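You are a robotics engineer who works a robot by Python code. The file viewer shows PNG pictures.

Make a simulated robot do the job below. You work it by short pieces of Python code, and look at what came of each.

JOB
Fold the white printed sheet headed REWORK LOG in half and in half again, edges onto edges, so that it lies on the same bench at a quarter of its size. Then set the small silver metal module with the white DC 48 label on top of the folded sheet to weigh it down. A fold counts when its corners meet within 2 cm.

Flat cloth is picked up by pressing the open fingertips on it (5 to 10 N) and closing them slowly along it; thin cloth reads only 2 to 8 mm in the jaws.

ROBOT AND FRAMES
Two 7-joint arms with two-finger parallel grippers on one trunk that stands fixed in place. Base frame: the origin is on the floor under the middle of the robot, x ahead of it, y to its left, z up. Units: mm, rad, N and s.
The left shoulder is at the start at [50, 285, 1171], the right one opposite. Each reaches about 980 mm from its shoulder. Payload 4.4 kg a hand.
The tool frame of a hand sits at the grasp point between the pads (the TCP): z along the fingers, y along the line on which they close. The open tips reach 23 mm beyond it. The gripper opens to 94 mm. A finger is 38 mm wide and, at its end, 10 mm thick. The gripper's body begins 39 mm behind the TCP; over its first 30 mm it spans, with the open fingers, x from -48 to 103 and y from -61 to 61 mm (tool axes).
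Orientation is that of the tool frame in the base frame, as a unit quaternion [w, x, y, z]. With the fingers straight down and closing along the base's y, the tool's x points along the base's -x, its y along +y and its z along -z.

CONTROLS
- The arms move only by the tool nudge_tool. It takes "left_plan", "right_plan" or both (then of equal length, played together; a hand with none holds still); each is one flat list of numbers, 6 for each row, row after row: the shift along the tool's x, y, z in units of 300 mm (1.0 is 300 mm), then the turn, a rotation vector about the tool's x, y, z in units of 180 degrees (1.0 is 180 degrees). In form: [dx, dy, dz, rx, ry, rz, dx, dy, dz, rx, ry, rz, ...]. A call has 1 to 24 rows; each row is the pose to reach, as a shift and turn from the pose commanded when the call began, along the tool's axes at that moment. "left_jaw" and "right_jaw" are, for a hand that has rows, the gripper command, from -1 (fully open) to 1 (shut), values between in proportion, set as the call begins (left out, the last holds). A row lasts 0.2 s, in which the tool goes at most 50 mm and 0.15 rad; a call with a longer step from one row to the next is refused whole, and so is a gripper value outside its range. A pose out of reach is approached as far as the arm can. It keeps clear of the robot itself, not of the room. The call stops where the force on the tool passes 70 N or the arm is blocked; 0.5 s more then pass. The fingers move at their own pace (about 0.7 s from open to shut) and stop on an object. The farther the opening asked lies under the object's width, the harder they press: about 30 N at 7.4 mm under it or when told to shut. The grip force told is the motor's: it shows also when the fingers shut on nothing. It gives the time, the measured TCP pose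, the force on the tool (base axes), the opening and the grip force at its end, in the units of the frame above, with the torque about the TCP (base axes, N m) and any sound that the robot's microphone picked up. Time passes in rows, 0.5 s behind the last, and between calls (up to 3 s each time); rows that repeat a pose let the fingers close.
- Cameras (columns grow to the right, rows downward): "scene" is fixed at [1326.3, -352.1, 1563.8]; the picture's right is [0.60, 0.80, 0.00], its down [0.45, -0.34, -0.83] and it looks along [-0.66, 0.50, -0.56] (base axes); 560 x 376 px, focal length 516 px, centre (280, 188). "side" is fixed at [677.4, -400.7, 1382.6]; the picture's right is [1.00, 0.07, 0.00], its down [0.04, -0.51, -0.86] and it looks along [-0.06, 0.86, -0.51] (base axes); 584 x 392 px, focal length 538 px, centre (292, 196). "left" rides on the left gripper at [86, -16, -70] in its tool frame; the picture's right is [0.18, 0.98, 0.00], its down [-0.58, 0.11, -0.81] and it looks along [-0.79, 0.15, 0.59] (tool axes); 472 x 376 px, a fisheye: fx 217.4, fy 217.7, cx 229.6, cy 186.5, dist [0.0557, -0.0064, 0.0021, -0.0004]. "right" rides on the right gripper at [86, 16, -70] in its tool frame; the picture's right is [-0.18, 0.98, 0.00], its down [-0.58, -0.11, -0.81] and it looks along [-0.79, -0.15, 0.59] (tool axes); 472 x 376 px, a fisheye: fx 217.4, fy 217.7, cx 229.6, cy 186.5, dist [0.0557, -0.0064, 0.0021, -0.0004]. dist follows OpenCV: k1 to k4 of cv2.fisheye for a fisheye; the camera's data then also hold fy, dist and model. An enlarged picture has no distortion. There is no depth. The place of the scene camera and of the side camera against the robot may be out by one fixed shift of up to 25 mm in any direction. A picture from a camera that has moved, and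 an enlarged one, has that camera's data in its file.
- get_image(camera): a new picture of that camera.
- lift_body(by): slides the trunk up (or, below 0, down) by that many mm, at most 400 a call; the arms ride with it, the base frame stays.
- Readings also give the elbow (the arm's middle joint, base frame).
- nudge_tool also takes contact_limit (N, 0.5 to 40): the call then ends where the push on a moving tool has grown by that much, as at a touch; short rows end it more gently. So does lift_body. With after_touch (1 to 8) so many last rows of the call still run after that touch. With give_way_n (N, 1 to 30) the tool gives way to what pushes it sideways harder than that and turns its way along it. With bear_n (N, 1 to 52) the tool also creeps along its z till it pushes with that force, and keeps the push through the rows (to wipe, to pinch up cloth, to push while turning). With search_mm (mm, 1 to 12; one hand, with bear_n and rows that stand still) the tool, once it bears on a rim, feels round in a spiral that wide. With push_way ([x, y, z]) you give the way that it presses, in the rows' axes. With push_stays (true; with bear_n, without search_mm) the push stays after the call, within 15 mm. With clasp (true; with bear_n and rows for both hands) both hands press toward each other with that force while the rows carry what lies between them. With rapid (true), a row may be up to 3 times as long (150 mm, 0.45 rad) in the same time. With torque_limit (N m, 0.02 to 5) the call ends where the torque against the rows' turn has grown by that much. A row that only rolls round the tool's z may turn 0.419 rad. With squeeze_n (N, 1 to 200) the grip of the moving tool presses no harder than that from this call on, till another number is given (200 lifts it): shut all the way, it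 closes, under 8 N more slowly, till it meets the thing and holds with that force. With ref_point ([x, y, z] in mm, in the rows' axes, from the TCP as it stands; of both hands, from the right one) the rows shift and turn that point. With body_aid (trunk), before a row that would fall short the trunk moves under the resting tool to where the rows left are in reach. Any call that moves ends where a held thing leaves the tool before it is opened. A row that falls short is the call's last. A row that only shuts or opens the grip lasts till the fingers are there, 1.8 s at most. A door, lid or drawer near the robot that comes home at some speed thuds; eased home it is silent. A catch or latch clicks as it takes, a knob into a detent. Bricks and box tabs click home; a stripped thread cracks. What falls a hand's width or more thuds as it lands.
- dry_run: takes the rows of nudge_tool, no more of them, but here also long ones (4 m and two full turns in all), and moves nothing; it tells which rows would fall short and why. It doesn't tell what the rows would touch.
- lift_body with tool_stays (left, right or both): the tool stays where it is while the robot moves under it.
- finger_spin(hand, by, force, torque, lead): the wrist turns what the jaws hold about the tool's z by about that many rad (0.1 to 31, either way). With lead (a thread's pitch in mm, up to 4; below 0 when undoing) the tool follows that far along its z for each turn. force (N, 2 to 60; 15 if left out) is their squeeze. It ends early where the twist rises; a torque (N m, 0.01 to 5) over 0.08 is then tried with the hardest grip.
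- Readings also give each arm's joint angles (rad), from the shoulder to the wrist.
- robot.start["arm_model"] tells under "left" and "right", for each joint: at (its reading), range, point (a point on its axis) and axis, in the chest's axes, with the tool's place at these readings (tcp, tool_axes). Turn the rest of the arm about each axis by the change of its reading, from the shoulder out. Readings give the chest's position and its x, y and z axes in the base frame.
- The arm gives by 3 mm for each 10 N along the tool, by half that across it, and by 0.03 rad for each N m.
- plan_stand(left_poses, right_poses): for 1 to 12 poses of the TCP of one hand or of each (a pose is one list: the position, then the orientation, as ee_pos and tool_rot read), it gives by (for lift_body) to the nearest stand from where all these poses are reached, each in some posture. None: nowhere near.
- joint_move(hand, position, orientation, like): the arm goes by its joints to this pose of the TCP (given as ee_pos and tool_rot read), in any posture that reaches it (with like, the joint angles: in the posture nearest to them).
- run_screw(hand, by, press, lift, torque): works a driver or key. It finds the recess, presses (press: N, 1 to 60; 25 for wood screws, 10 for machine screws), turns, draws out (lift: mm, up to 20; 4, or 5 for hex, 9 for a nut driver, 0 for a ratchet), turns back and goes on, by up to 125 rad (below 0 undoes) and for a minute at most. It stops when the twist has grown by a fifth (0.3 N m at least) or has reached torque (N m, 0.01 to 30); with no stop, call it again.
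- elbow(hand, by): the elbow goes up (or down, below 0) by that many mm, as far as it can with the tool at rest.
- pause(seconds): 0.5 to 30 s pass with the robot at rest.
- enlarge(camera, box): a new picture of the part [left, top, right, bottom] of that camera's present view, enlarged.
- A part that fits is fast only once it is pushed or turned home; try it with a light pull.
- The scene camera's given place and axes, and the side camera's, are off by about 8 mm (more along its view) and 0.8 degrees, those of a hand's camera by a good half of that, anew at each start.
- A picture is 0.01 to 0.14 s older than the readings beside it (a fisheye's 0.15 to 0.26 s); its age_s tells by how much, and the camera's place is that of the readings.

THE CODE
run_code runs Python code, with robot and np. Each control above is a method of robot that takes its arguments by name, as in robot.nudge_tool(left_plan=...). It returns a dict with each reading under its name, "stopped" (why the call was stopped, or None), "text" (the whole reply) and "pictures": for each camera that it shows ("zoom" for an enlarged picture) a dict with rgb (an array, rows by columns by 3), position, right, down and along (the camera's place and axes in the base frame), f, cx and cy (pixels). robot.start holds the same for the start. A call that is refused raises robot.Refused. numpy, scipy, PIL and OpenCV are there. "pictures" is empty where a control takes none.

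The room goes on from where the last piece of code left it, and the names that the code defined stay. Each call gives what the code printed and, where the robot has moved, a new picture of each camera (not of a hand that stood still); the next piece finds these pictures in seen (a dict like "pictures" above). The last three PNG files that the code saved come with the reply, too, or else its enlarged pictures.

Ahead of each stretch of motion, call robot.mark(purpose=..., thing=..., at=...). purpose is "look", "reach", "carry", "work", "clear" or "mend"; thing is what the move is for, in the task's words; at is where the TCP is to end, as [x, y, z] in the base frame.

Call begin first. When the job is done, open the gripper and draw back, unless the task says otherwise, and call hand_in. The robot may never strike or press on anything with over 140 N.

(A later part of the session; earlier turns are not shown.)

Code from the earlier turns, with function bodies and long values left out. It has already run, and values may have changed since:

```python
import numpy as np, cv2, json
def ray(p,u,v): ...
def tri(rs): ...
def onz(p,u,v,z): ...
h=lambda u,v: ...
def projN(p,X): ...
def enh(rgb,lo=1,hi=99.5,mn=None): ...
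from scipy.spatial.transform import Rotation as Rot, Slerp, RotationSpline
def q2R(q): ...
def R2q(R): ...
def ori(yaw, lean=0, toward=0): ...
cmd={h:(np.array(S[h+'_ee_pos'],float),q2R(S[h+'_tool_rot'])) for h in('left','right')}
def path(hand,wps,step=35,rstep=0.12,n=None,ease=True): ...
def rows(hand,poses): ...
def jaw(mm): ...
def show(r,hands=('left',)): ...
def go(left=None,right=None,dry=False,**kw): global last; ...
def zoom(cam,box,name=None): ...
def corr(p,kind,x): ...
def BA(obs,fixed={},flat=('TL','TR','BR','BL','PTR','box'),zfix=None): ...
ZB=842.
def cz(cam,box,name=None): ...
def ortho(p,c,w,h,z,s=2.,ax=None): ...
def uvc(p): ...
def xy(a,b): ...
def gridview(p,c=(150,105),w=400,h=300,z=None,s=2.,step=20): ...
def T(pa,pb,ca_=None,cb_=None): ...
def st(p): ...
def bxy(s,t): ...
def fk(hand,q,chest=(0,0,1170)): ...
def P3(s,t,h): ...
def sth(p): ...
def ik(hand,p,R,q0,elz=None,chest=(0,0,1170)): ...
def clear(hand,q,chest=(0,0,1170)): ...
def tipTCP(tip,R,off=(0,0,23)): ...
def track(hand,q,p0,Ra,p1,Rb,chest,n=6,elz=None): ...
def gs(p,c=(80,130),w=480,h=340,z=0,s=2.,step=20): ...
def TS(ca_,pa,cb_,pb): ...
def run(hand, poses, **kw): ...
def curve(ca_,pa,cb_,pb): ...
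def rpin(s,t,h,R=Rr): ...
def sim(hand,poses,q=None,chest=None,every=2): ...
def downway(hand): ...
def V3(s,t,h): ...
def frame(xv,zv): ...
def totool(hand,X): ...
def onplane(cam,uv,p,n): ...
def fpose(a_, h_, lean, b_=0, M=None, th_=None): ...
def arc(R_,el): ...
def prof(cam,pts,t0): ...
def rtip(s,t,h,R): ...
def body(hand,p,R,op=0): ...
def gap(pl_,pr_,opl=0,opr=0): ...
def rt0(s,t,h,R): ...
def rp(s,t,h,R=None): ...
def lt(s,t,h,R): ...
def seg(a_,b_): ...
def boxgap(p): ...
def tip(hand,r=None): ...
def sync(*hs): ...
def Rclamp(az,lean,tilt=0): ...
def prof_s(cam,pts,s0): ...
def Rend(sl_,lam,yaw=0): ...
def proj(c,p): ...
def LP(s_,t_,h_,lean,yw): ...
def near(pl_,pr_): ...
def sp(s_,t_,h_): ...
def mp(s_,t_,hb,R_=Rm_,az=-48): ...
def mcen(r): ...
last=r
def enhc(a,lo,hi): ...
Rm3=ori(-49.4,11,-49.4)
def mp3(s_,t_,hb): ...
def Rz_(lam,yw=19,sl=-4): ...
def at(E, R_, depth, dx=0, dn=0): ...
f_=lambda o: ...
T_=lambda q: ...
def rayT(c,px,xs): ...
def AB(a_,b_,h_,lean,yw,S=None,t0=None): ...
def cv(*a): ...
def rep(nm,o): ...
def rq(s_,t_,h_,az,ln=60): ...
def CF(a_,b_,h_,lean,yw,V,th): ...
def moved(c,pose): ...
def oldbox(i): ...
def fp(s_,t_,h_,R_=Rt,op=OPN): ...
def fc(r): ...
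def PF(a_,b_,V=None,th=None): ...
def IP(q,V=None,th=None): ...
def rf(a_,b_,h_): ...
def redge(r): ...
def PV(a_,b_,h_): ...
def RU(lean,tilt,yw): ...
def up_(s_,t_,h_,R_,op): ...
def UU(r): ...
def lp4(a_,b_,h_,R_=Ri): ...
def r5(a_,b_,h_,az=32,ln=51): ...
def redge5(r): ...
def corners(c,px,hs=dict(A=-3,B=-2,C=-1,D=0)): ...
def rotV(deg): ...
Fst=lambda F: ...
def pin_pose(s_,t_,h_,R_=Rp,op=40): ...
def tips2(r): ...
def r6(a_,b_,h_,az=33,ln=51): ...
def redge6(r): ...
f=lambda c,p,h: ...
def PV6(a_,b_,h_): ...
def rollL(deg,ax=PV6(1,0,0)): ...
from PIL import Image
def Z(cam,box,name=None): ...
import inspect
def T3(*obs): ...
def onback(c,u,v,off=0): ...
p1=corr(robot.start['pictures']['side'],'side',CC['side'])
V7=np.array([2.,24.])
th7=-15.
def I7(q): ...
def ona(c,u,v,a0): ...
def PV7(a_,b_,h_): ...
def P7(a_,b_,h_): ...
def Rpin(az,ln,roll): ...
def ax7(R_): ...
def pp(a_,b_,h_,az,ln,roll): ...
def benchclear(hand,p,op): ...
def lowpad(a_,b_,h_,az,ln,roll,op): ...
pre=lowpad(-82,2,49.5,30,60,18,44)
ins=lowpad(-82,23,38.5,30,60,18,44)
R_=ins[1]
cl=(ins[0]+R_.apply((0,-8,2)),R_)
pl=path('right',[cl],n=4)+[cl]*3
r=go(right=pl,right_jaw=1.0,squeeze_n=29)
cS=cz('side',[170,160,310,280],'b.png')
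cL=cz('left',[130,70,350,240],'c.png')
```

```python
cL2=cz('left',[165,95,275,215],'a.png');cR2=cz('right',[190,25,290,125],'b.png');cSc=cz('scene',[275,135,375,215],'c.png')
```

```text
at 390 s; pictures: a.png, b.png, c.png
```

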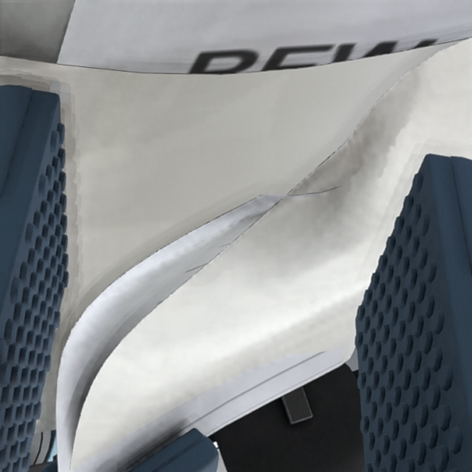

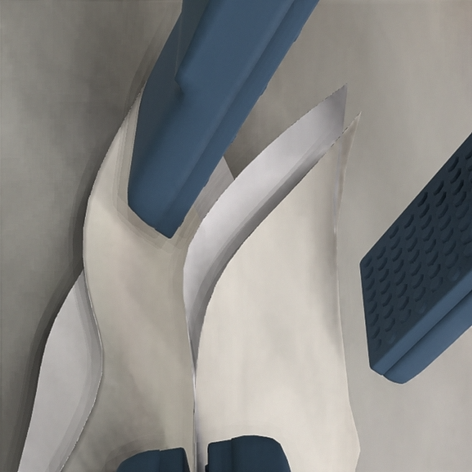

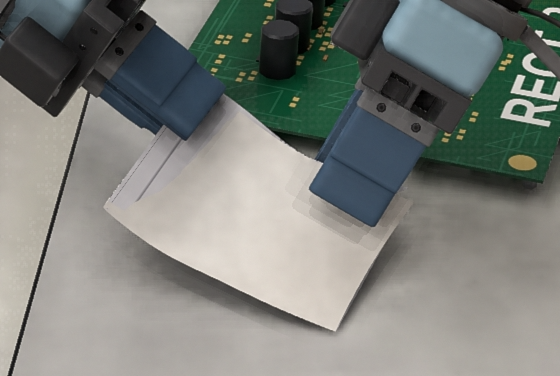

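```python
def t7(*o):
    p,e=T3(*o);return I7(p).tolist(),e
print('C',t7((cL2,262,196),(cR2,346,86)))
print('D',t7((cL2,289,194),(cR2,360,113)))
print('K',t7((cL,395,123),(cSc,336,331),(cS,478,300)))
print('V',t7((cSc,104,207),(cS,241,305)))
print('A',I7(sth(onz(cL,111,124,ZB-2.5))),'B',I7(sth(onz(cL,64,156,ZB-3))))
def rt(r=None):
    r=last if r is None else r
    pr=np.array(r['right_ee_pos']);Rr=q2R(r['right_tool_rot'])
    return I7(sth(pr+Rr.apply((0,0,23)))),ax7(Rr).tolist()
print(rt())
pL=np.array(last['left_ee_pos']);RL=q2R(last['left_tool_rot'])
for y in(-24,24,34): print('L',y,[I7(sth(pL+RL.apply((x,y,23)))).tolist() for x in(-19,19)])
```

```text
C ([-93.1, 141.3, 29.1], [0.9, 0.9])
D ([-88.3, 140.6, 29.8], [0.2, 0.2])
K ([4.2, 134.8, -0.7], [0.3, 0.2, 0.2])
V ([1.6, 7.8, 36.7], [0.1, 0.1])
A [-101.9  132.    -2.5] B [-111.3  118.5   -3. ]
(array([-76.3,  30.4,  47.5]), [[-0.95, 0.16, 0.26], [0.31, 0.47, 0.83], [0.01, 0.87, -0.5]])
L -24 [[-95.4, 85.3, 17.3], [-98.9, 119.8, 1.8]]
L 24 [[-53.5, 98.3, 36.8], [-57.1, 132.8, 21.3]]
L 34 [[-44.8, 101.0, 40.9], [-48.3, 135.5, 25.4]]
at 390 s; pictures: none, as the robot has not moved
```

```python
F0R=np.array([0.3,0.1,-0.6])
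def f7(F): 
    B_=np.array([PV7(1,0,0),PV7(0,1,0),PV7(0,0,1)]);return (B_@np.array(F)).round(1)
tgt=pp(-77,15,22,30,60,3)
robot.mark(purpose='work',thing='REWORK LOG sheet (lay the top half down, corners onto corners)',at=[float(x) for x in pp(-77,10,12,30,60,0)[0]])
pl=path('right',[pp(-77,24,36,30,60,11),tgt],step=5,rstep=0.05)+[tgt]*2
r=go(right=pl)
print(r.get('left_still pressing with'),f7(r['left_force']),fc(r),'R',f7(r['right_force']),f7(np.array(r['right_torque'])*100),rt())
cR=cz('right',[150,25,330,205],'a.png');cS=cz('side',[170,170,310,280],'b.png');cL=cz('left',[130,70,350,240],'c.png')
```

```text
t 391.6 stopped None
right pos [479.3, 315.7, 873.1] z [ 76.  43. -49.] y [45. 20. 87.] F [4.7, 5.2, 0.8] T [0.2, -0.12, 0.1] open 2.0 grip 29.6 elbow [426.7, -115.8, 1106.3] q [1.37, -0.367, -2.007, 1.377, -2.854, 1.147, 0.272]
chest [-2.1, -0.1, 1192.1]
15 [ 0.3 -3.7 17.8] [-72.2 163.9  -1.9] R [-2.2  6.7  0.8] [20.4 11.3 10. ] (array([-77.4,  16.1,  19.8]), [[-1.0, 0.03, 0.04], [0.05, 0.49, 0.87], [0.0, 0.87, -0.49]])
at 392 s; pictures: scene, right, side, a.png, b.png, c.png
```

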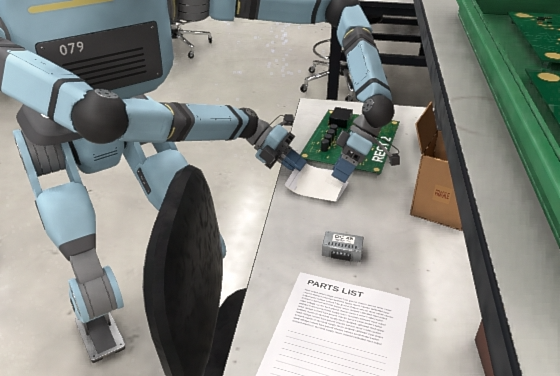

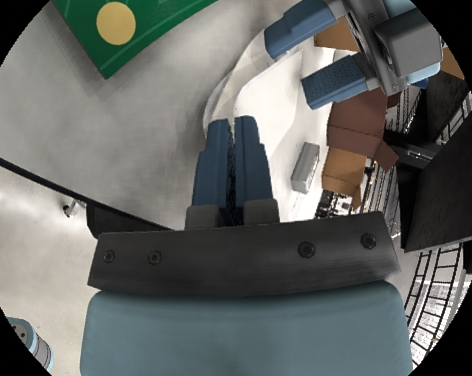

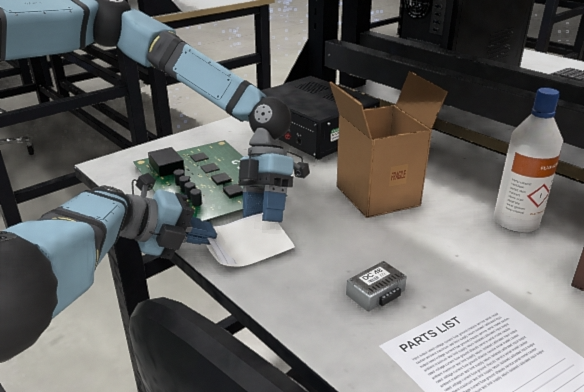

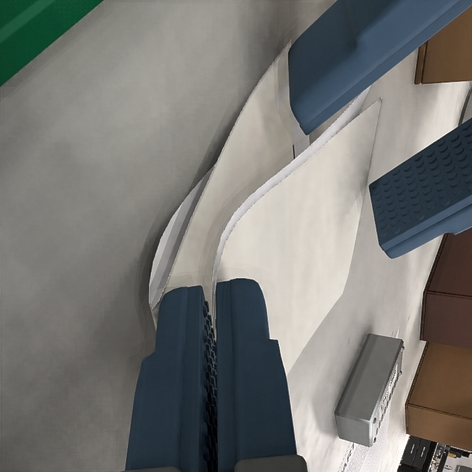

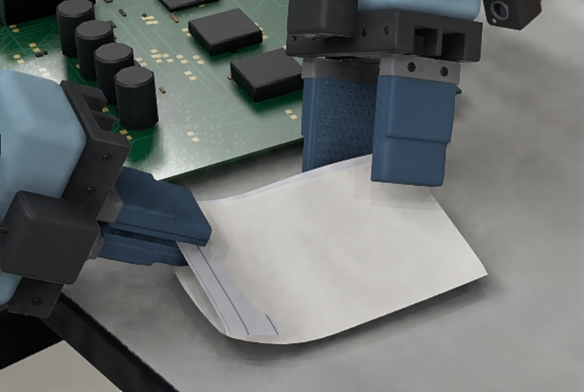

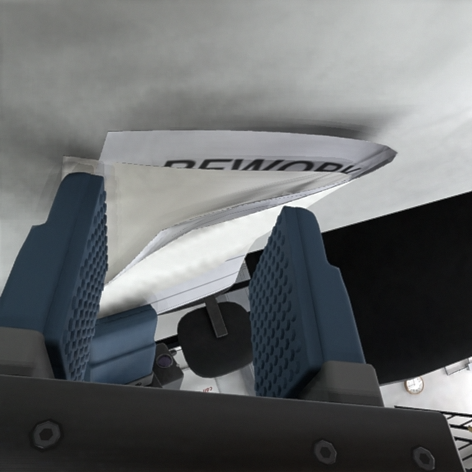

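```python
cL2=cz('left',[145,85,255,205],'a.png');cR2=cz('right',[245,25,325,105],'b.png');cSc=cz('scene',[275,140,375,220],'c.png')
```

```text
at 392 s; pictures: a.png, b.png, c.png
```

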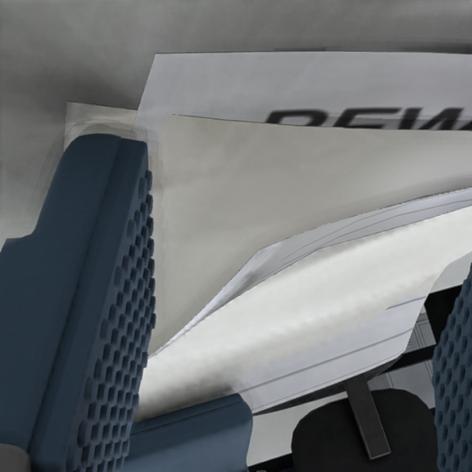

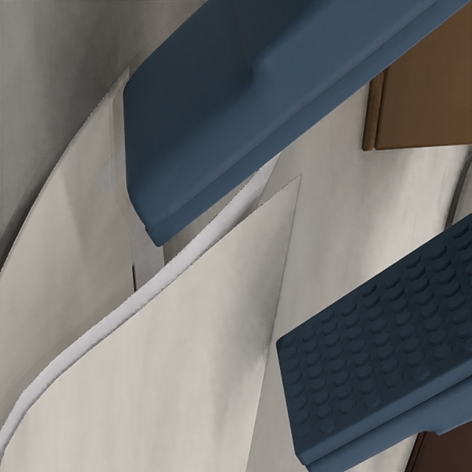

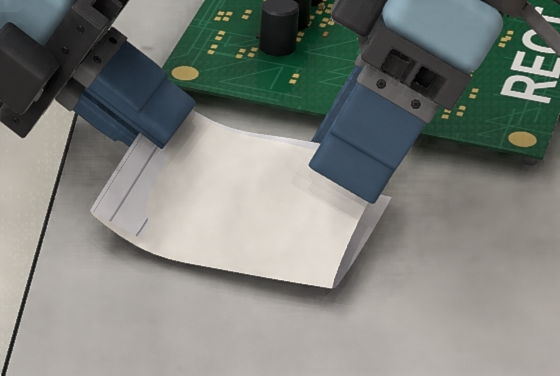

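```python
print('C',t7((cL2,260,250),(cR2,283,145)))
print('D',t7((cL2,272,274),(cR2,301,174)),t7((cL2,300,260),(cR2,301,174)))
print('K',t7((cL,396,152),(cSc,333,289),(cS,488,274)))
print('V',t7((cSc,91,211),(cS,222,334)))
print('A',I7(sth(onz(cL2,155,54,ZB-2.5))),t7((cL2,155,54),(cSc,391,197)),'B',I7(sth(onz(cL2,67,102,ZB-3))))
for uv in [(160,265),(270,340)]: pass
print('crease mid',t7((cSc,170,259),(cS,300,343)),t7((cSc,170,259),(cS,330,335)))
```

```text
C ([-97.1, 127.6, 22.9], [1.6, 1.6])
D ([-94.3, 124.6, 26.3], [0.4, 0.4]) ([-92.3, 128.7, 25.8], [1.2, 1.2])
K ([2.5, 132.0, 9.1], [0.3, 0.4, 0.5])
V ([-0.1, 0.2, 17.1], [0.5, 0.5])
A [-102.2  129.    -2.5] ([-102.4, 129.2, -2.0], [0.3, 0.3]) B [-111.6  118.4   -3. ]
crease mid ([-10.5, 40.1, -8.6], [0.1, 0.1]) ([9.6, 47.9, 7.1], [0.2, 0.2])
at 392 s; pictures: none, as the robot has not moved
```

```python
cR3=cz('right',[190,60,270,170],'a.png');cS3=cz('side',[195,205,255,275],'b.png')
for uv in [(215,165),(190,192),(170,220),(156,255),(150,285),(152,303),(158,308),(172,270),(190,222),(215,163),(240,110),(290,45)]:
    print(uv,ona(cR,*uv,-105),ona(cR,*uv,-109))
print('top')
for uv in [(213,285),(214,250),(225,222),(250,195),(300,157),(345,115)]:
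    print(uv,ona(cR,*uv,-97))
```

```text
(215, 165) [-105.    58.7   -1.5] [-109.    50.9    3.9]
(190, 192) [-105.    44.4   -1.6] [-109.    37.5    3.7]
(170, 220) [-105.    31.1    0. ] [-109.    25.1    5.3]
(156, 255) [-105.    16.8    4.9] [-109.    11.8    9.9]
(150, 285) [-105.     6.3   10.2] [-109.     2.    14.7]
(152, 303) [-105.     0.9   14.4] [-109.    -3.    18.7]
(158, 308) [-105.    -0.2   16.8] [-109.    -4.    20.9]
(172, 270) [-105.    12.3   12.6] [-109.     7.6   17. ]
(190, 222) [-105.    30.9    6.4] [-109.    25.    11.3]
(215, 163) [-105.    59.8   -2.1] [-109.    51.9    3.3]
(240, 110) [-105.    93.4  -11. ] [-109.    83.2   -5. ]
(290, 45) [-105.   147.3  -16.6] [-109.   133.5  -10.2]
top
(213, 285) [-97.   18.4  18.3]
(214, 250) [-97.   31.6  11.2]
(225, 222) [-97.   44.1   7.9]
(250, 195) [-97.   57.9   8.9]
(300, 157) [-97.   79.5  15.4]
(345, 115) [-97.  106.1  19.8]
at 392 s; pictures: a.png, b.png
```

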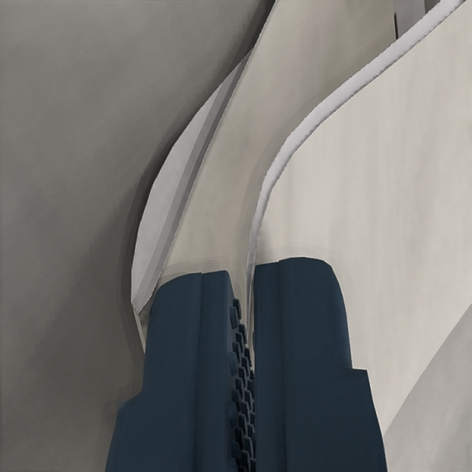

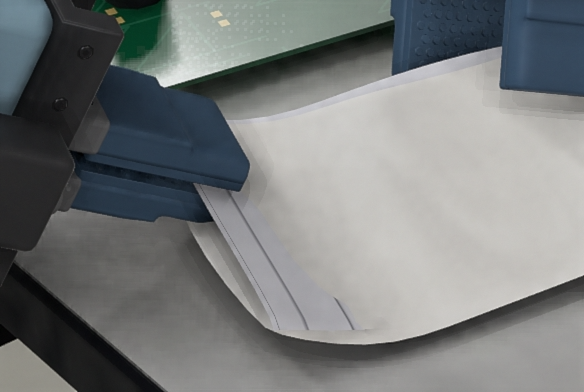

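```python
cH=cz('left',[190,90,330,170],'a.png')
a=gs(p1,(-10,110),120,200,0,4.5,10);a.save('b.png')
```

```text
at 392 s; pictures: a.png, b.png
```

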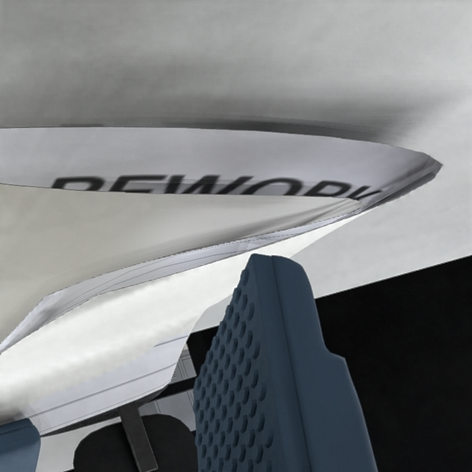

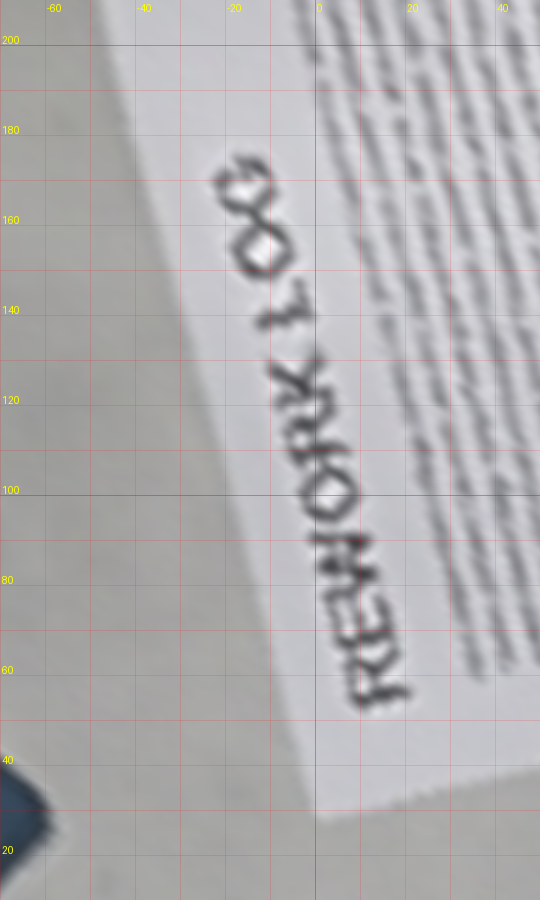

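```python
for uv,h in [((60,177),-2.5),((128,176),-2.5),((172,176),-2),((255,177),-2),((280,179),-1.5),((310,181),-1),((355,186),0),((383,190),1),((383,190),4),((383,190),8)]:
    print(uv,I7(sth(onz(cH,*uv,ZB+h))))
Aq=PF(-102.3,129.1,V7,th7);Kq=PF(2.5,132,V7,th7);ea=(Kq-Aq)/np.linalg.norm(Kq-Aq);eb=np.array([-ea[1],ea[0]])
for uv in [(0,128),(200,129),(300,133),(370,141),(405,149),(428,156),(443,165),(438,175),(400,192),(365,208),(280,234),(150,270),(70,308)]:
    print(uv,onback(cH,*uv))
print([onback(cH,*uv,-13.5) for uv in [(60,177),(172,176),(255,177),(310,181),(355,186),(383,190)]])
```

```text
(60, 177) [-79.8 114.9  -2.5]
(128, 176) [-64.6 114.   -2.5]
(172, 176) [-54.3 114.1  -2. ]
(255, 177) [-30.1 111.8  -2. ]
(280, 179) [-22.1 111.2  -1.5]
(310, 181) [-11.8 110.3  -1. ]
(355, 186) [  5.9 108.2   0. ]
(383, 190) [ 17.8 106.9   1. ]
(383, 190) [  9.3 112.7   4. ]
(383, 190) [ -2.  120.4   8. ]
(0, 128) (6.7, -2.4)
(200, 129) (43.9, -1.2)
(300, 133) (67.4, 0.3)
(370, 141) (86.0, 2.7)
(405, 149) (95.7, 5.0)
(428, 156) (102.2, 6.9)
(443, 165) (106.0, 9.3)
(438, 175) (103.0, 11.5)
(400, 192) (89.0, 14.5)
(365, 208) (77.1, 17.1)
(280, 234) (53.3, 20.1)
(150, 270) (24.1, 23.2)
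(70, 308) (8.5, 27.2)
[(21.4, -1.7), (45.3, -0.4), (65.9, 1.2), (80.9, 3.2), (94.2, 5.3), (102.8, 7.0)]
at 392 s; pictures: none, as the robot has not moved
```

```python
sync('left')
pL,RL=cmd['left'];cpt=pL+RL.apply((18,-(last['left_opening']/2+10),23))
def yawL(deg):
    M=Rot.from_euler('z',deg,degrees=True);return (cpt+M.apply(pL-cpt),M*RL)
pl=[yawL(d) for d in(-2,-6,-10,-14,-18,-20,-20,-20)]
print(boxgap(pl[-1]),gap(pl[-1],cmd['right'],48,2),np.round(sth(body('left',*pl[-1],48)[np.argsort(body('left',*pl[-1],48)[:,2])[0]])))
go(left=pl,dry=True)
r=go(left=pl,bear_n=26,push_way=downway('left'),push_stays=True)
print(r.get('left_still pressing with'),f7(r['left_force']),fc(r),'R',f7(r['right_force']),rt())
cR=cz('right',[150,25,330,205],'a.png');cL=cz('left',[130,60,350,240],'c.png')
```

```text
30 60 [-72. 165.  -3.]
every row is in reach
t 393.4 stopped None
left pos [571.7, 381.1, 880.6] z [-22. -52. -82.] y [ 42. -81.  41.] F [-6.4, -2.5, 26.1] T [0.47, 0.38, 0.17] open 48.0 grip 0.1 elbow [268.6, 637.1, 1137.3] q [1.325, 1.049, -1.663, 1.543, 2.093, -1.257, -2.449]
chest [-1.9, -2.5, 1192.1]
26 [-1.  -6.8 26.1] [-71.4 163.7  -1.3] R [-1.8  5.8  0.8] (array([-77. ,  14.4,  21.5]), [[-1.0, 0.02, 0.04], [0.05, 0.49, 0.87], [0.0, 0.87, -0.49]])
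at 393 s; pictures: scene, left, side, a.png, c.png
```

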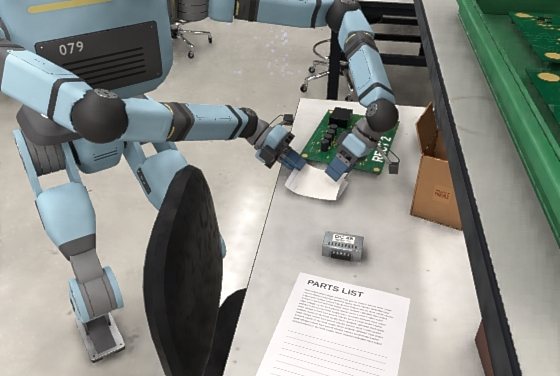

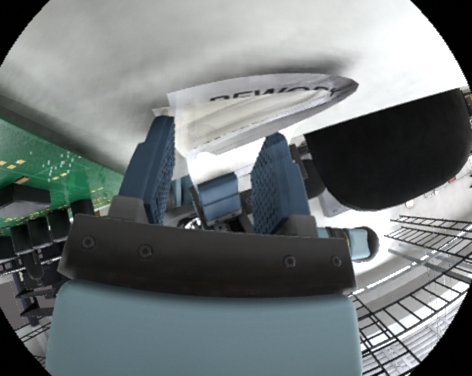

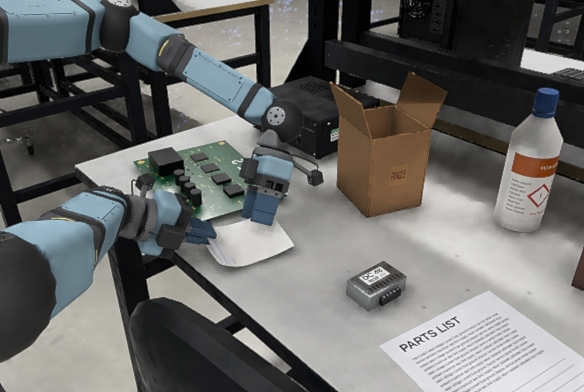

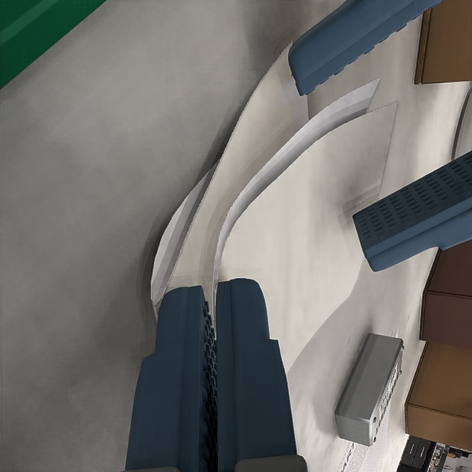

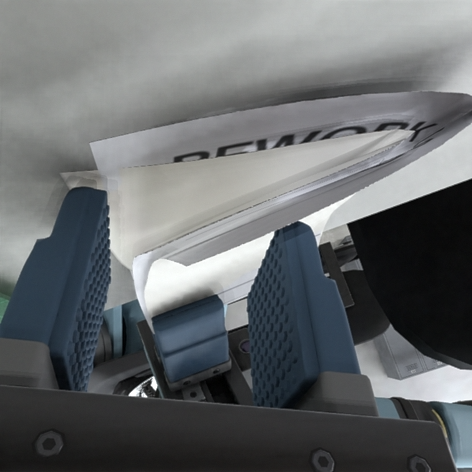

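```python
tgt=pp(-80,8,20,33.5,60,1)
pl=path('right',[tgt],n=5)+[tgt]*3
r=go(right=pl)
def rep(r): print(r.get('left_still pressing with'),'L',f7(r['left_force']),I7(fc(r)),'R',f7(r['right_force']),f7(np.array(r['right_torque'])*100),rt(r))
rep(r)
cR=cz('right',[150,25,330,205],'a.png');cS=cz('side',[170,170,310,280],'b.png');cL=cz('left',[140,55,370,200],'c.png');cSc=cz('scene',[275,140,375,220])
```

```text
t 395.1 stopped None
right pos [473.7, 314.1, 874.1] z [ 74.  46. -49.] y [42. 25. 87.] F [5.7, 1.6, 2.5] T [0.06, -0.28, -0.36] open 2.1 grip 29.7 elbow [428.5, -120.0, 1113.2] q [1.386, -0.36, -2.023, 1.401, -2.864, 1.117, 0.243]
chest [-2.0, -2.8, 1192.1]
26 L [-2.9 -6.4 26.1] [-107.3  116.    -1.3] R [1.5 5.7 2.5] [ 27.2  -8.8 -36. ] (array([-79.6,  10.5,  20.8]), [[-1.0, -0.03, 0.01], [-0.01, 0.49, 0.87], [-0.03, 0.87, -0.49]])
at 395 s; pictures: scene, right, side, a.png, b.png, c.png
```

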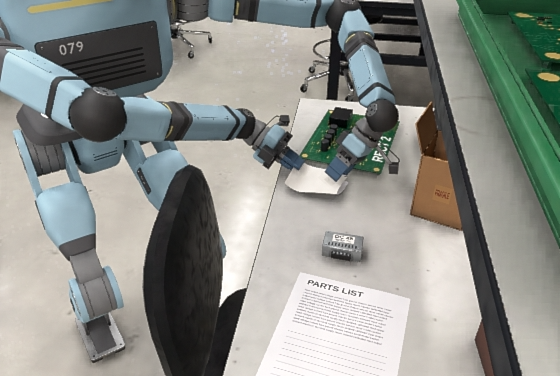

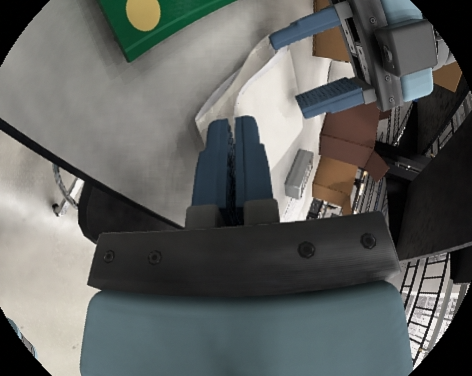

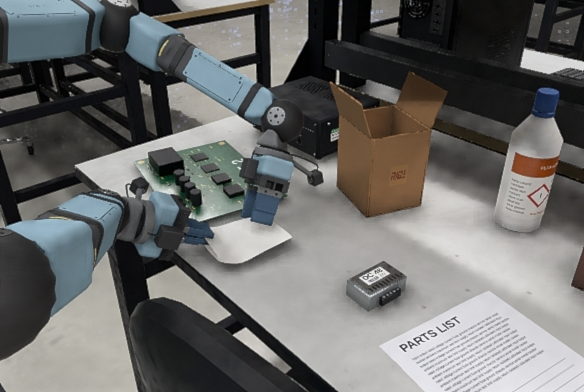

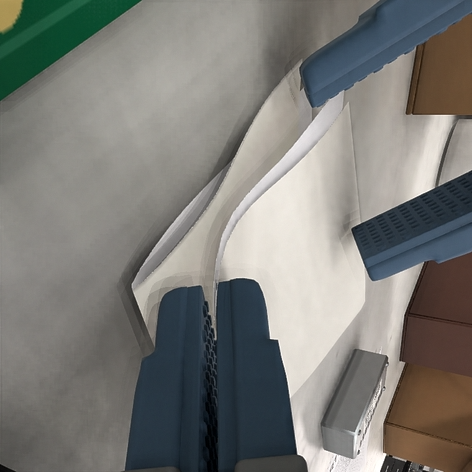

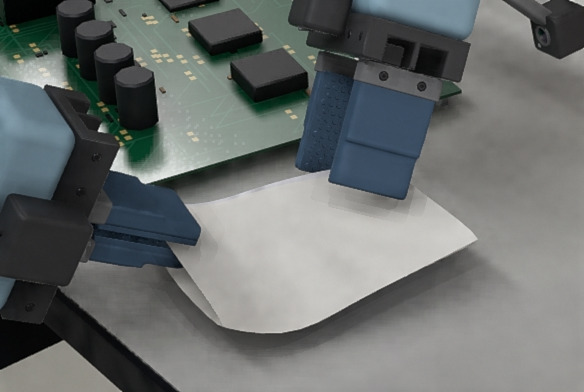

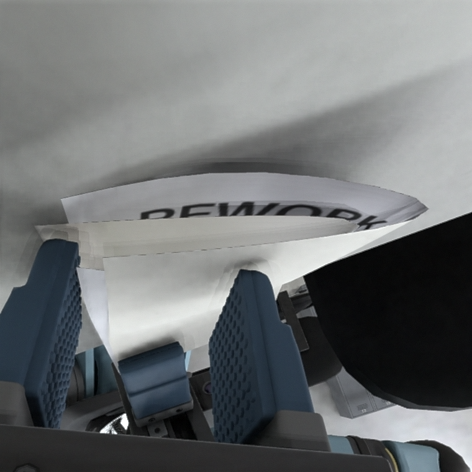

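```python
cL2=cz('left',[145,95,225,185],'a.png');cR2=cz('right',[250,20,320,90],'b.png');Image.fromarray(cSc['rgb']).save('c.png')
```

```text
at 395 s; pictures: a.png, b.png, c.png
```

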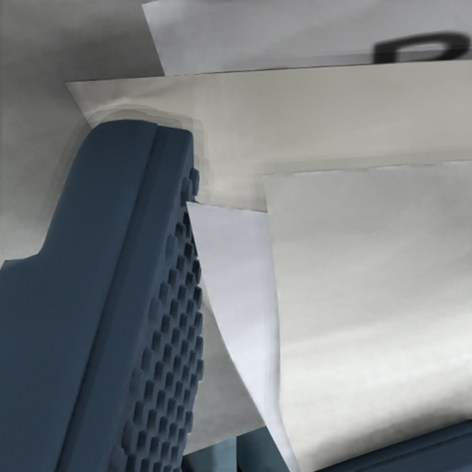

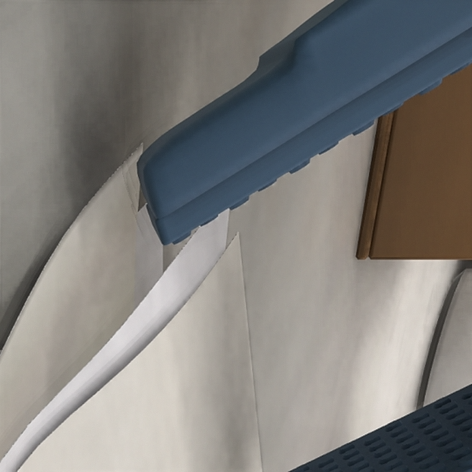

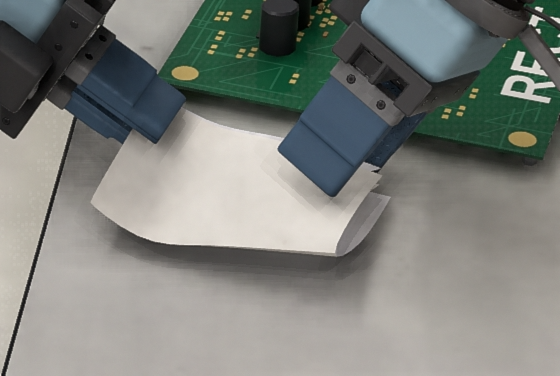

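```python
print('C',t7((cL2,186,202),(cSc,382,175)))
print('D',t7((cL2,263,174),(cR2,239,232)),t7((cL2,263,174),(cSc,378,185)))
print('K',t7((cL,427,208),(cSc,338,257),(cS,478,240)))
print('V',t7((cSc,91,202),(cS,222,326)))
print('A',I7(sth(onz(cL2,141,4,ZB-2.5))),t7((cL2,141,4),(cSc,392,197)),'B',I7(sth(onz(cL2,66,83,ZB-3))))
for uv in [(230,163),(185,205),(150,255),(133,283),(160,268),(195,222),(225,175)]:
    print(uv,ona(cR,*uv,-105),ona(cR,*uv,-109))
```

```text
C ([-103.3, 122.5, 11.3], [1.2, 1.2])
D ([-97.0, 126.2, 13.2], [0.5, 0.5]) ([-95.5, 122.8, 10.3], [1.6, 1.6])
K ([-3.8, 130.7, 25.1], [0.4, 1.1, 1.1])
V ([0.6, 0.4, 22.6], [0.0, 0.0])
A [-102.4  130.3   -2.5] ([-102.6, 129.8, -2.3], [0.5, 0.5]) B [-111.4  120.3   -3. ]
(230, 163) [-105.    58.2    0.4] [-109.    49.4    5.7]
(185, 205) [-105.    33.4   -0.4] [-109.    26.4    5. ]
(150, 255) [-105.    10.     3.8] [-109.     4.6    8.8]
(133, 283) [-105.    -1.     6.4] [-109.    -5.6   11.3]
(160, 268) [-105.     5.9    9.5] [-109.     0.8   14.2]
(195, 222) [-105.    26.     7.3] [-109.    19.5   12. ]
(225, 175) [-105.    50.9    2.6] [-109.    42.6    7.8]
at 395 s; pictures: none, as the robot has not moved
```

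```python
tgt=pp(-80,9,13,33.5,60,0)
robot.mark(purpose='work',thing='REWORK LOG sheet (hold both halves down at the spine)',at=[float(x) for x in pp(-80,9,9,33.5,60,0)[0]])
pl=path('right',[tgt],n=3)+[tgt]*6
r=go(right=pl,bear_n=34,push_way=downway('right'),push_stays=True)
rep(r);print(r.get('right_still pressing with'))
cR=cz('right',[150,25,330,205],'a.png');cS=cz('side',[170,170,310,280],'b.png');cL=cz('left',[140,55,370,200],'c.png');cSc=cz('scene',[275,140,375,220])
```

```text
t 397.1 stopped None
right pos [472.2, 312.8, 861.6] z [ 74.  48. -47.] y [39. 26. 88.] F [6.7, 0.6, 33.8] T [0.38, -0.86, -0.09] open 2.2 grip 29.7 elbow [426.1, -117.3, 1106.5] q [1.37, -0.368, -2.054, 1.379, -2.902, 1.101, 0.262]
chest [-4.4, -3.4, 1191.2]
26 L [-2.9 -1.4 26.1] [-107.3  115.7   -1.2] R [ 2.8  6.1 33.8] [ 93.5 -10.1  -9. ] (array([-79.5,   8.8,   8.8]), [[-1.0, -0.05, -0.0], [-0.03, 0.47, 0.88], [-0.04, 0.88, -0.47]])
34
at 397 s; pictures: scene, right, side, a.png, b.png, c.png
```

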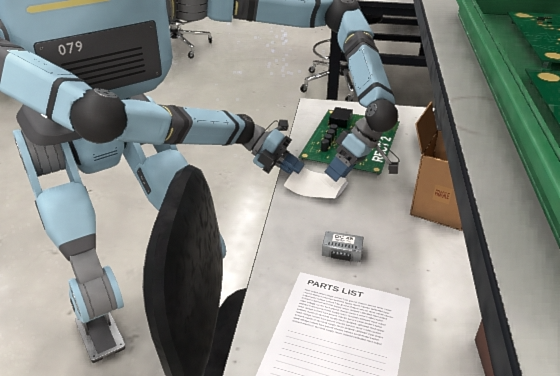

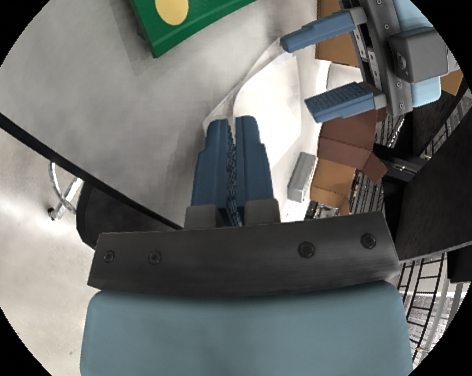

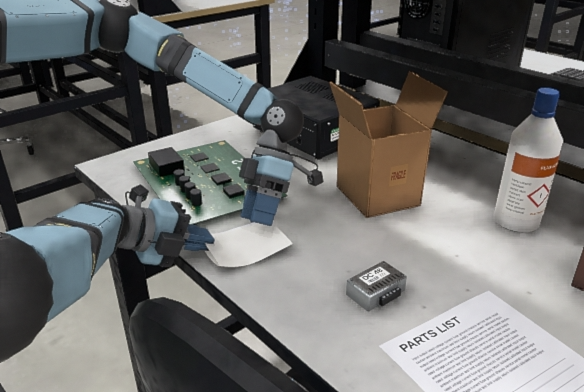

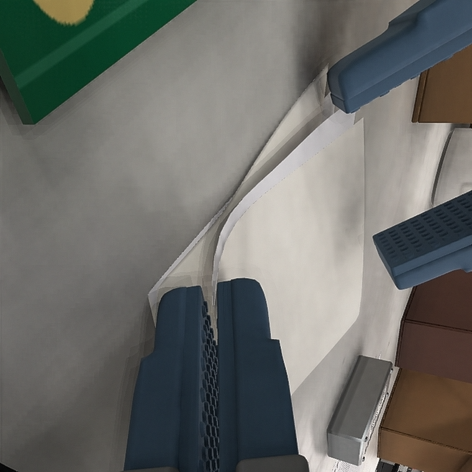

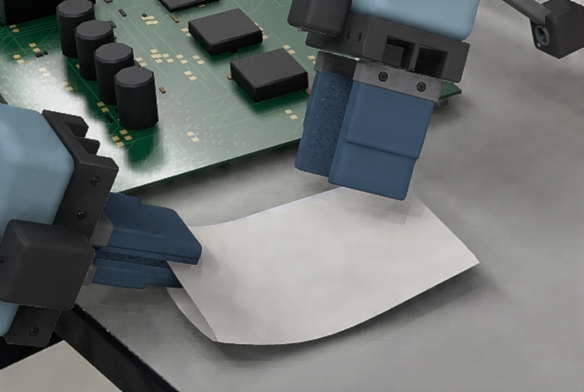

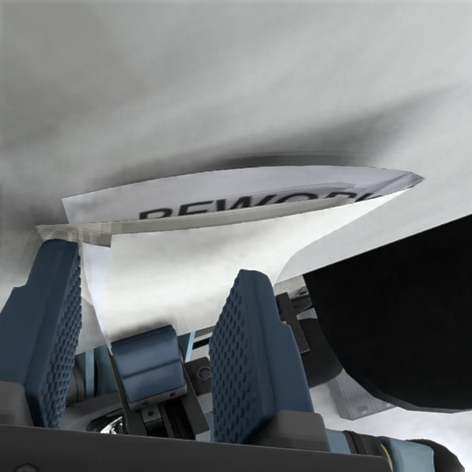

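```python
cL2=cz('left',[145,90,225,170],'a.png');cR2=cz('right',[255,30,315,90],'b.png');Image.fromarray(cSc['rgb']).save('c.png')
```

```text
at 397 s; pictures: a.png, b.png, c.png
```

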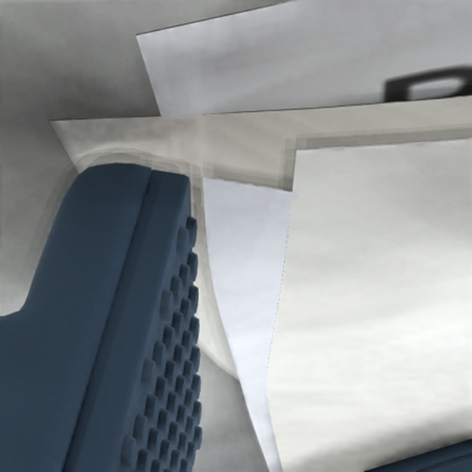

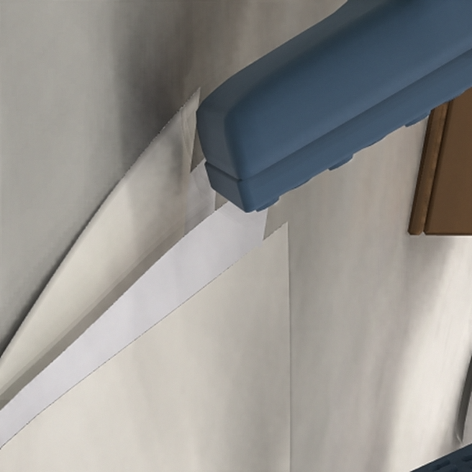

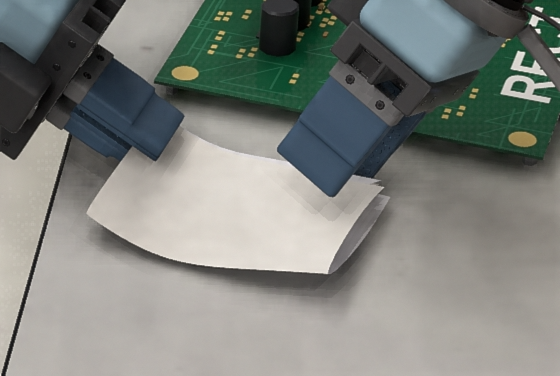

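```python
Q={}
Q['C']=t7((cL2,204,177),(cSc,380,181));Q['D']=t7((cL2,297,150),(cR2,288,223));print(t7((cL2,297,150),(cSc,384,187)))
Q['A']=t7((cL2,136,35),(cSc,390,196));Q['B']=t7((cL2,49,121),(cR2,199,87))
print(Q)
def dist(Q): print({a+b:round(float(np.linalg.norm(np.array(Q[a][0])-np.array(Q[b][0]))),1) for a in Q for b in Q if a<b})
dist(Q)
print('K',t7((cL,425,178),(cSc,329,273),(cS,480,262)))
print('V',t7((cSc,86,213),(cS,216,343)))
```

```text
([-92.8, 127.3, 9.8], [0.2, 0.2])
{'C': ([-100.6, 122.7, 7.7], [0.1, 0.1]), 'D': ([-93.3, 127.0, 9.0], [0.8, 0.8]), 'A': ([-102.7, 128.6, -2.0], [0.5, 0.5]), 'B': ([-112.4, 119.0, -3.0], [0.5, 0.5])}
{'CD': 8.6, 'AC': 11.5, 'AD': 14.6, 'AB': 13.7, 'BC': 16.4, 'BD': 23.9}
K ([1.4, 128.8, 16.7], [0.8, 0.2, 0.6])
V ([-0.4, -2.9, 13.9], [0.3, 0.3])
at 397 s; pictures: none, as the robot has not moved
```

```python
sync('left');pL,RL=cmd['left']
Gm=(np.array([764.2,218.6,872.1]),Rm3)
azp=-60.
Rm4=ori(azp,11,azp)
def mp4(a_,b_,hb): return mp(*PF(a_,b_,V7,th7),hb,Rm4,azp)
Rr_=(np.array(last['right_ee_pos']),q2R(last['right_tool_rot']))
for b_ in(72,76,80,84):
    print(b_,gap(mp4(-69,b_,6),Rr_,80,2),gap(mp4(-69,b_,6),Rr_,90,2),boxgap(mp4(-69,b_,6)))
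w1=(pL+np.array([0,0,12.]),RL);w2=(pL+PV7(-9,8,45),RL)
Rmid=Slerp([0,1],Rot.concatenate([RL,Rm3]))
w3=(P3(40,185,115),Rmid(0.55));w4=(Gm[0]+np.array([0,0,8.])-Rm3.apply((0,0,62)),Rm3)
pl=path('left',[w1,w2,w3,w4],step=32,rstep=0.11)
print(len(pl),[boxgap(p) for p in pl],[gap(p,Rr_,94,2) for p in pl[::2]])
go(left=pl+[Gm],dry=True)
cSc=cz('scene',[310,220,380,275],'a.png');cS=cz('side',[335,250,420,320],'b.png')
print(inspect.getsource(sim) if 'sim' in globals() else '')
```

```text
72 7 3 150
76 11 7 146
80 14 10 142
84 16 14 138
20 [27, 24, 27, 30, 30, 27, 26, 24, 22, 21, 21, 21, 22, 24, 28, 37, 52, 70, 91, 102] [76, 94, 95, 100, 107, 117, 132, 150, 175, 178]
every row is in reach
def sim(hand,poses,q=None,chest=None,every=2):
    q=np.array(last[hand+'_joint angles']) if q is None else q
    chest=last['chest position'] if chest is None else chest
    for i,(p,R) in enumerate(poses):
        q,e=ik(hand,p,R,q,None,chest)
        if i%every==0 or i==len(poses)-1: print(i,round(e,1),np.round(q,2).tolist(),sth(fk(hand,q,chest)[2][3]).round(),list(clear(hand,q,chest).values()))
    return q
at 397 s; pictures: scene, side, a.png, b.png
```

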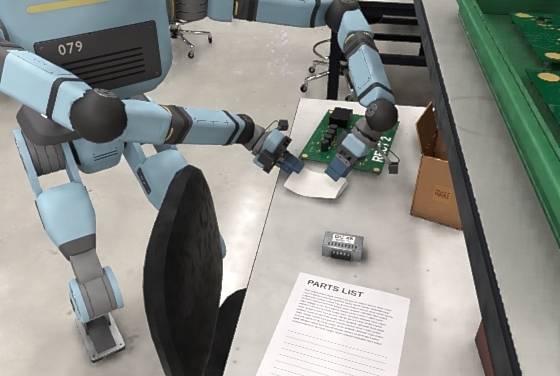

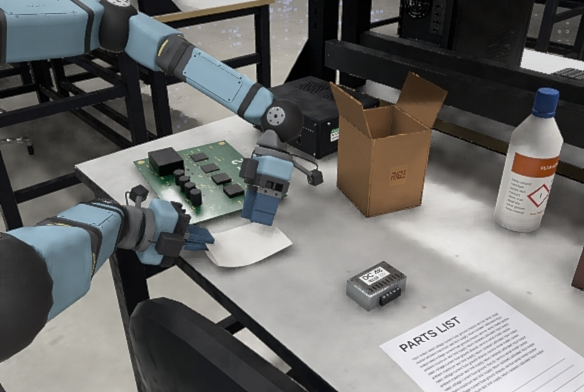

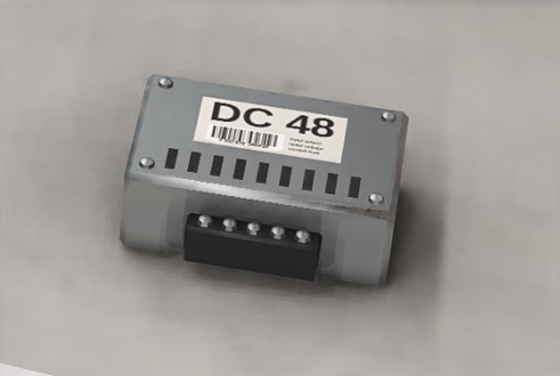

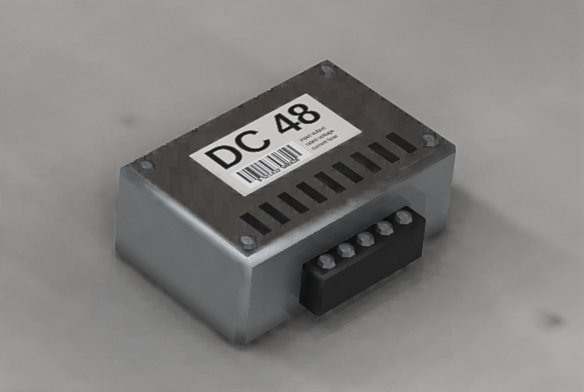

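```python
w1=(pL+np.array([0,0,12.]),RL);w2=(pL+PV7(-8,0,45),RL)
w3=(P3(40,168,112),Rmid(0.55));w4=(Gm[0]+np.array([0,0,8.])-Rm3.apply((0,0,66)),Rm3)
pl=path('left',[w1,w2,w3,w4],step=32,rstep=0.11)
print(len(pl),[boxgap(p) for p in pl])
robot.mark(purpose='reach',thing='silver DC 48 module',at=[float(x) for x in Gm[0]])
r=go(left=pl);sync('left')
print('R',f7(r['right_force']),f7(np.array(r['right_torque'])*100),rt(r),r.get('right_still pressing with'))
cR=cz('right',[190,25,330,165],'a.png');cSc=cz('scene',[275,140,375,220],'b.png');cL=cz('left',[130,40,340,250],'c.png');cS=cz('side',[170,170,310,280])
```

```text
20 [27, 30, 37, 41, 41, 41, 39, 38, 38, 36, 36, 36, 37, 38, 40, 47, 59, 74, 92, 101]
t 402.3 stopped None
left pos [754.2, 229.3, 935.3] z [ 13. -16. -98.] y [76. 65. -1.] F [0.5, -0.1, 1.0] T [-0.01, 0.03, 0.04] open 49.3 grip 0.1 elbow [418.4, 485.1, 1177.7] q [1.55, 0.541, -1.792, 1.222, 1.689, -1.148, -0.209]
chest [-1.9, -1.2, 1191.5]
R [ 1.6  2.  32.6] [86.2 -4.7 -6. ] (array([-79.6,   8.9,   8.9]), [[-1.0, -0.06, -0.0], [-0.03, 0.47, 0.88], [-0.05, 0.88, -0.47]]) 34
at 402 s; pictures: scene, left, side, a.png, b.png, c.png
```

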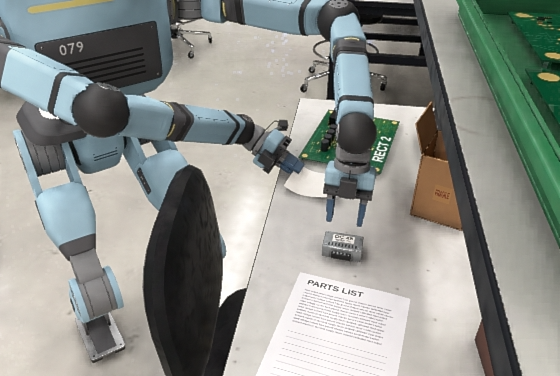

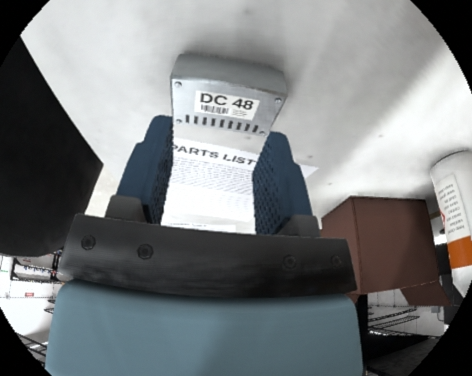

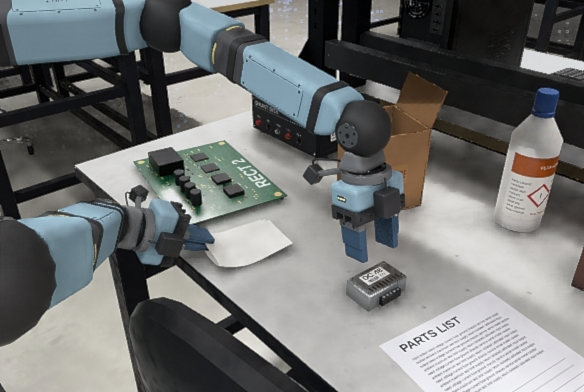

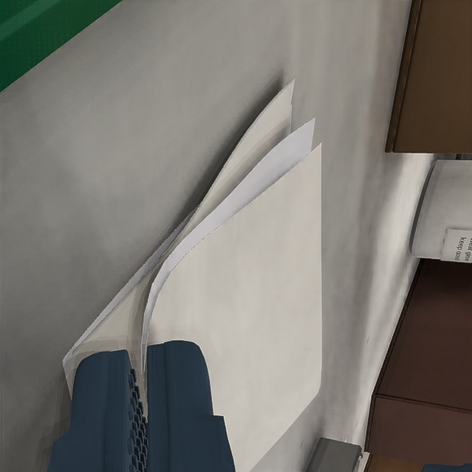

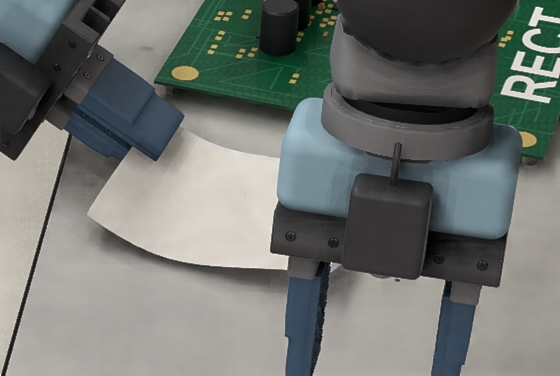

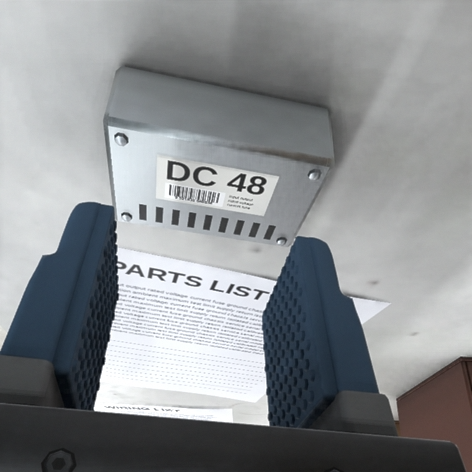

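```python
scr=[onz(cL,*uv,ZB+26.5) for uv in[(121,139),(314,175),(282,240),(126,216)]]
c_=np.mean(scr,0);print(c_.round(1),sth(c_).round(1),[np.round(np.linalg.norm(scr[i]-scr[(i+1)%4]),1) for i in range(4)])
d_=(scr[1]-scr[0])+(scr[2]-scr[3]);print('long axis az',np.degrees(np.arctan2(d_[1],d_[0])),'offset in tool',Rm3.inv().apply(c_-Gm[0]).round(1))
cS2=cz('side',[240,205,300,255],'a.png');cR2=cz('right',[255,35,305,85],'b.png')
```

```text
[770.  214.7 868.5] [203.2 174.4  26.5] [np.float64(70.2), np.float64(38.1), np.float64(70.3), np.float64(38.8)]
long axis az 41.27521048182288 offset in tool [-5.9  1.8  4.8]
at 402 s; pictures: a.png, b.png
```

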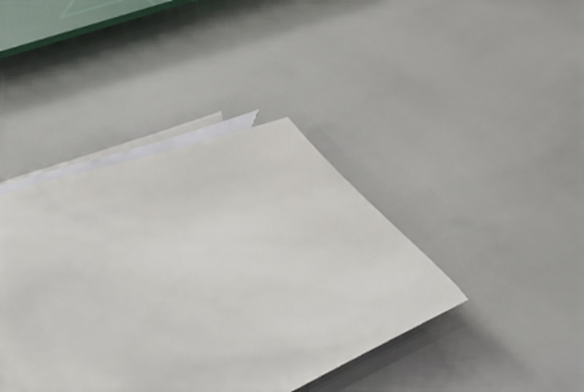

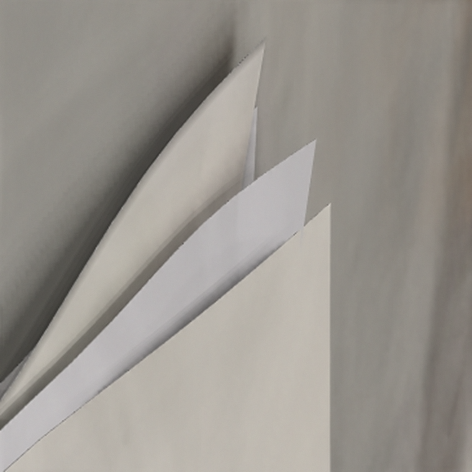

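```python
Q={'B':t7((cS2,221,111),(cR2,265,40)),'C':t7((cS2,259,109),(cR2,316,139)),'D':t7((cS2,288,117),(cR2,330,203))};print(Q);dist(Q)
Gm2=(Gm[0]+Rm3.apply((-2.5,1.5,0))*np.array([1,1,0]),Rm3)
pl=path('left',[(Gm2[0]-Rm3.apply((0,0,50)),Rm3),Gm2],step=16)
r=go(left=pl,left_jaw=-1.0)
print(np.array(r['left_ee_pos'])-Gm2[0])
cL=cz('left',[100,40,370,260],'c.png')
```

```text
{'B': ([-115.5, 119.2, 0.3], [0.0, 0.0]), 'C': ([-104.6, 124.5, 5.5], [0.2, 0.2]), 'D': ([-96.7, 128.4, 6.7], [0.2, 0.2])}
{'BC': 13.2, 'BD': 21.9, 'CD': 8.9}
t 404.6 stopped None
left pos [767.4, 217.7, 870.3] z [ 12. -14. -98.] y [76. 65. -0.] F [-0.4, -0.2, 0.5] T [-0.02, -0.03, 0.02] open 93.8 grip 0.2 elbow [431.4, 450.8, 1161.2] q [1.506, 0.452, -1.902, 1.098, 1.744, -1.042, -0.248]
chest [-2.4, -1.1, 1192.8]
[ 0.5 -0.  -1.8]
at 405 s; pictures: scene, left, side, c.png
```

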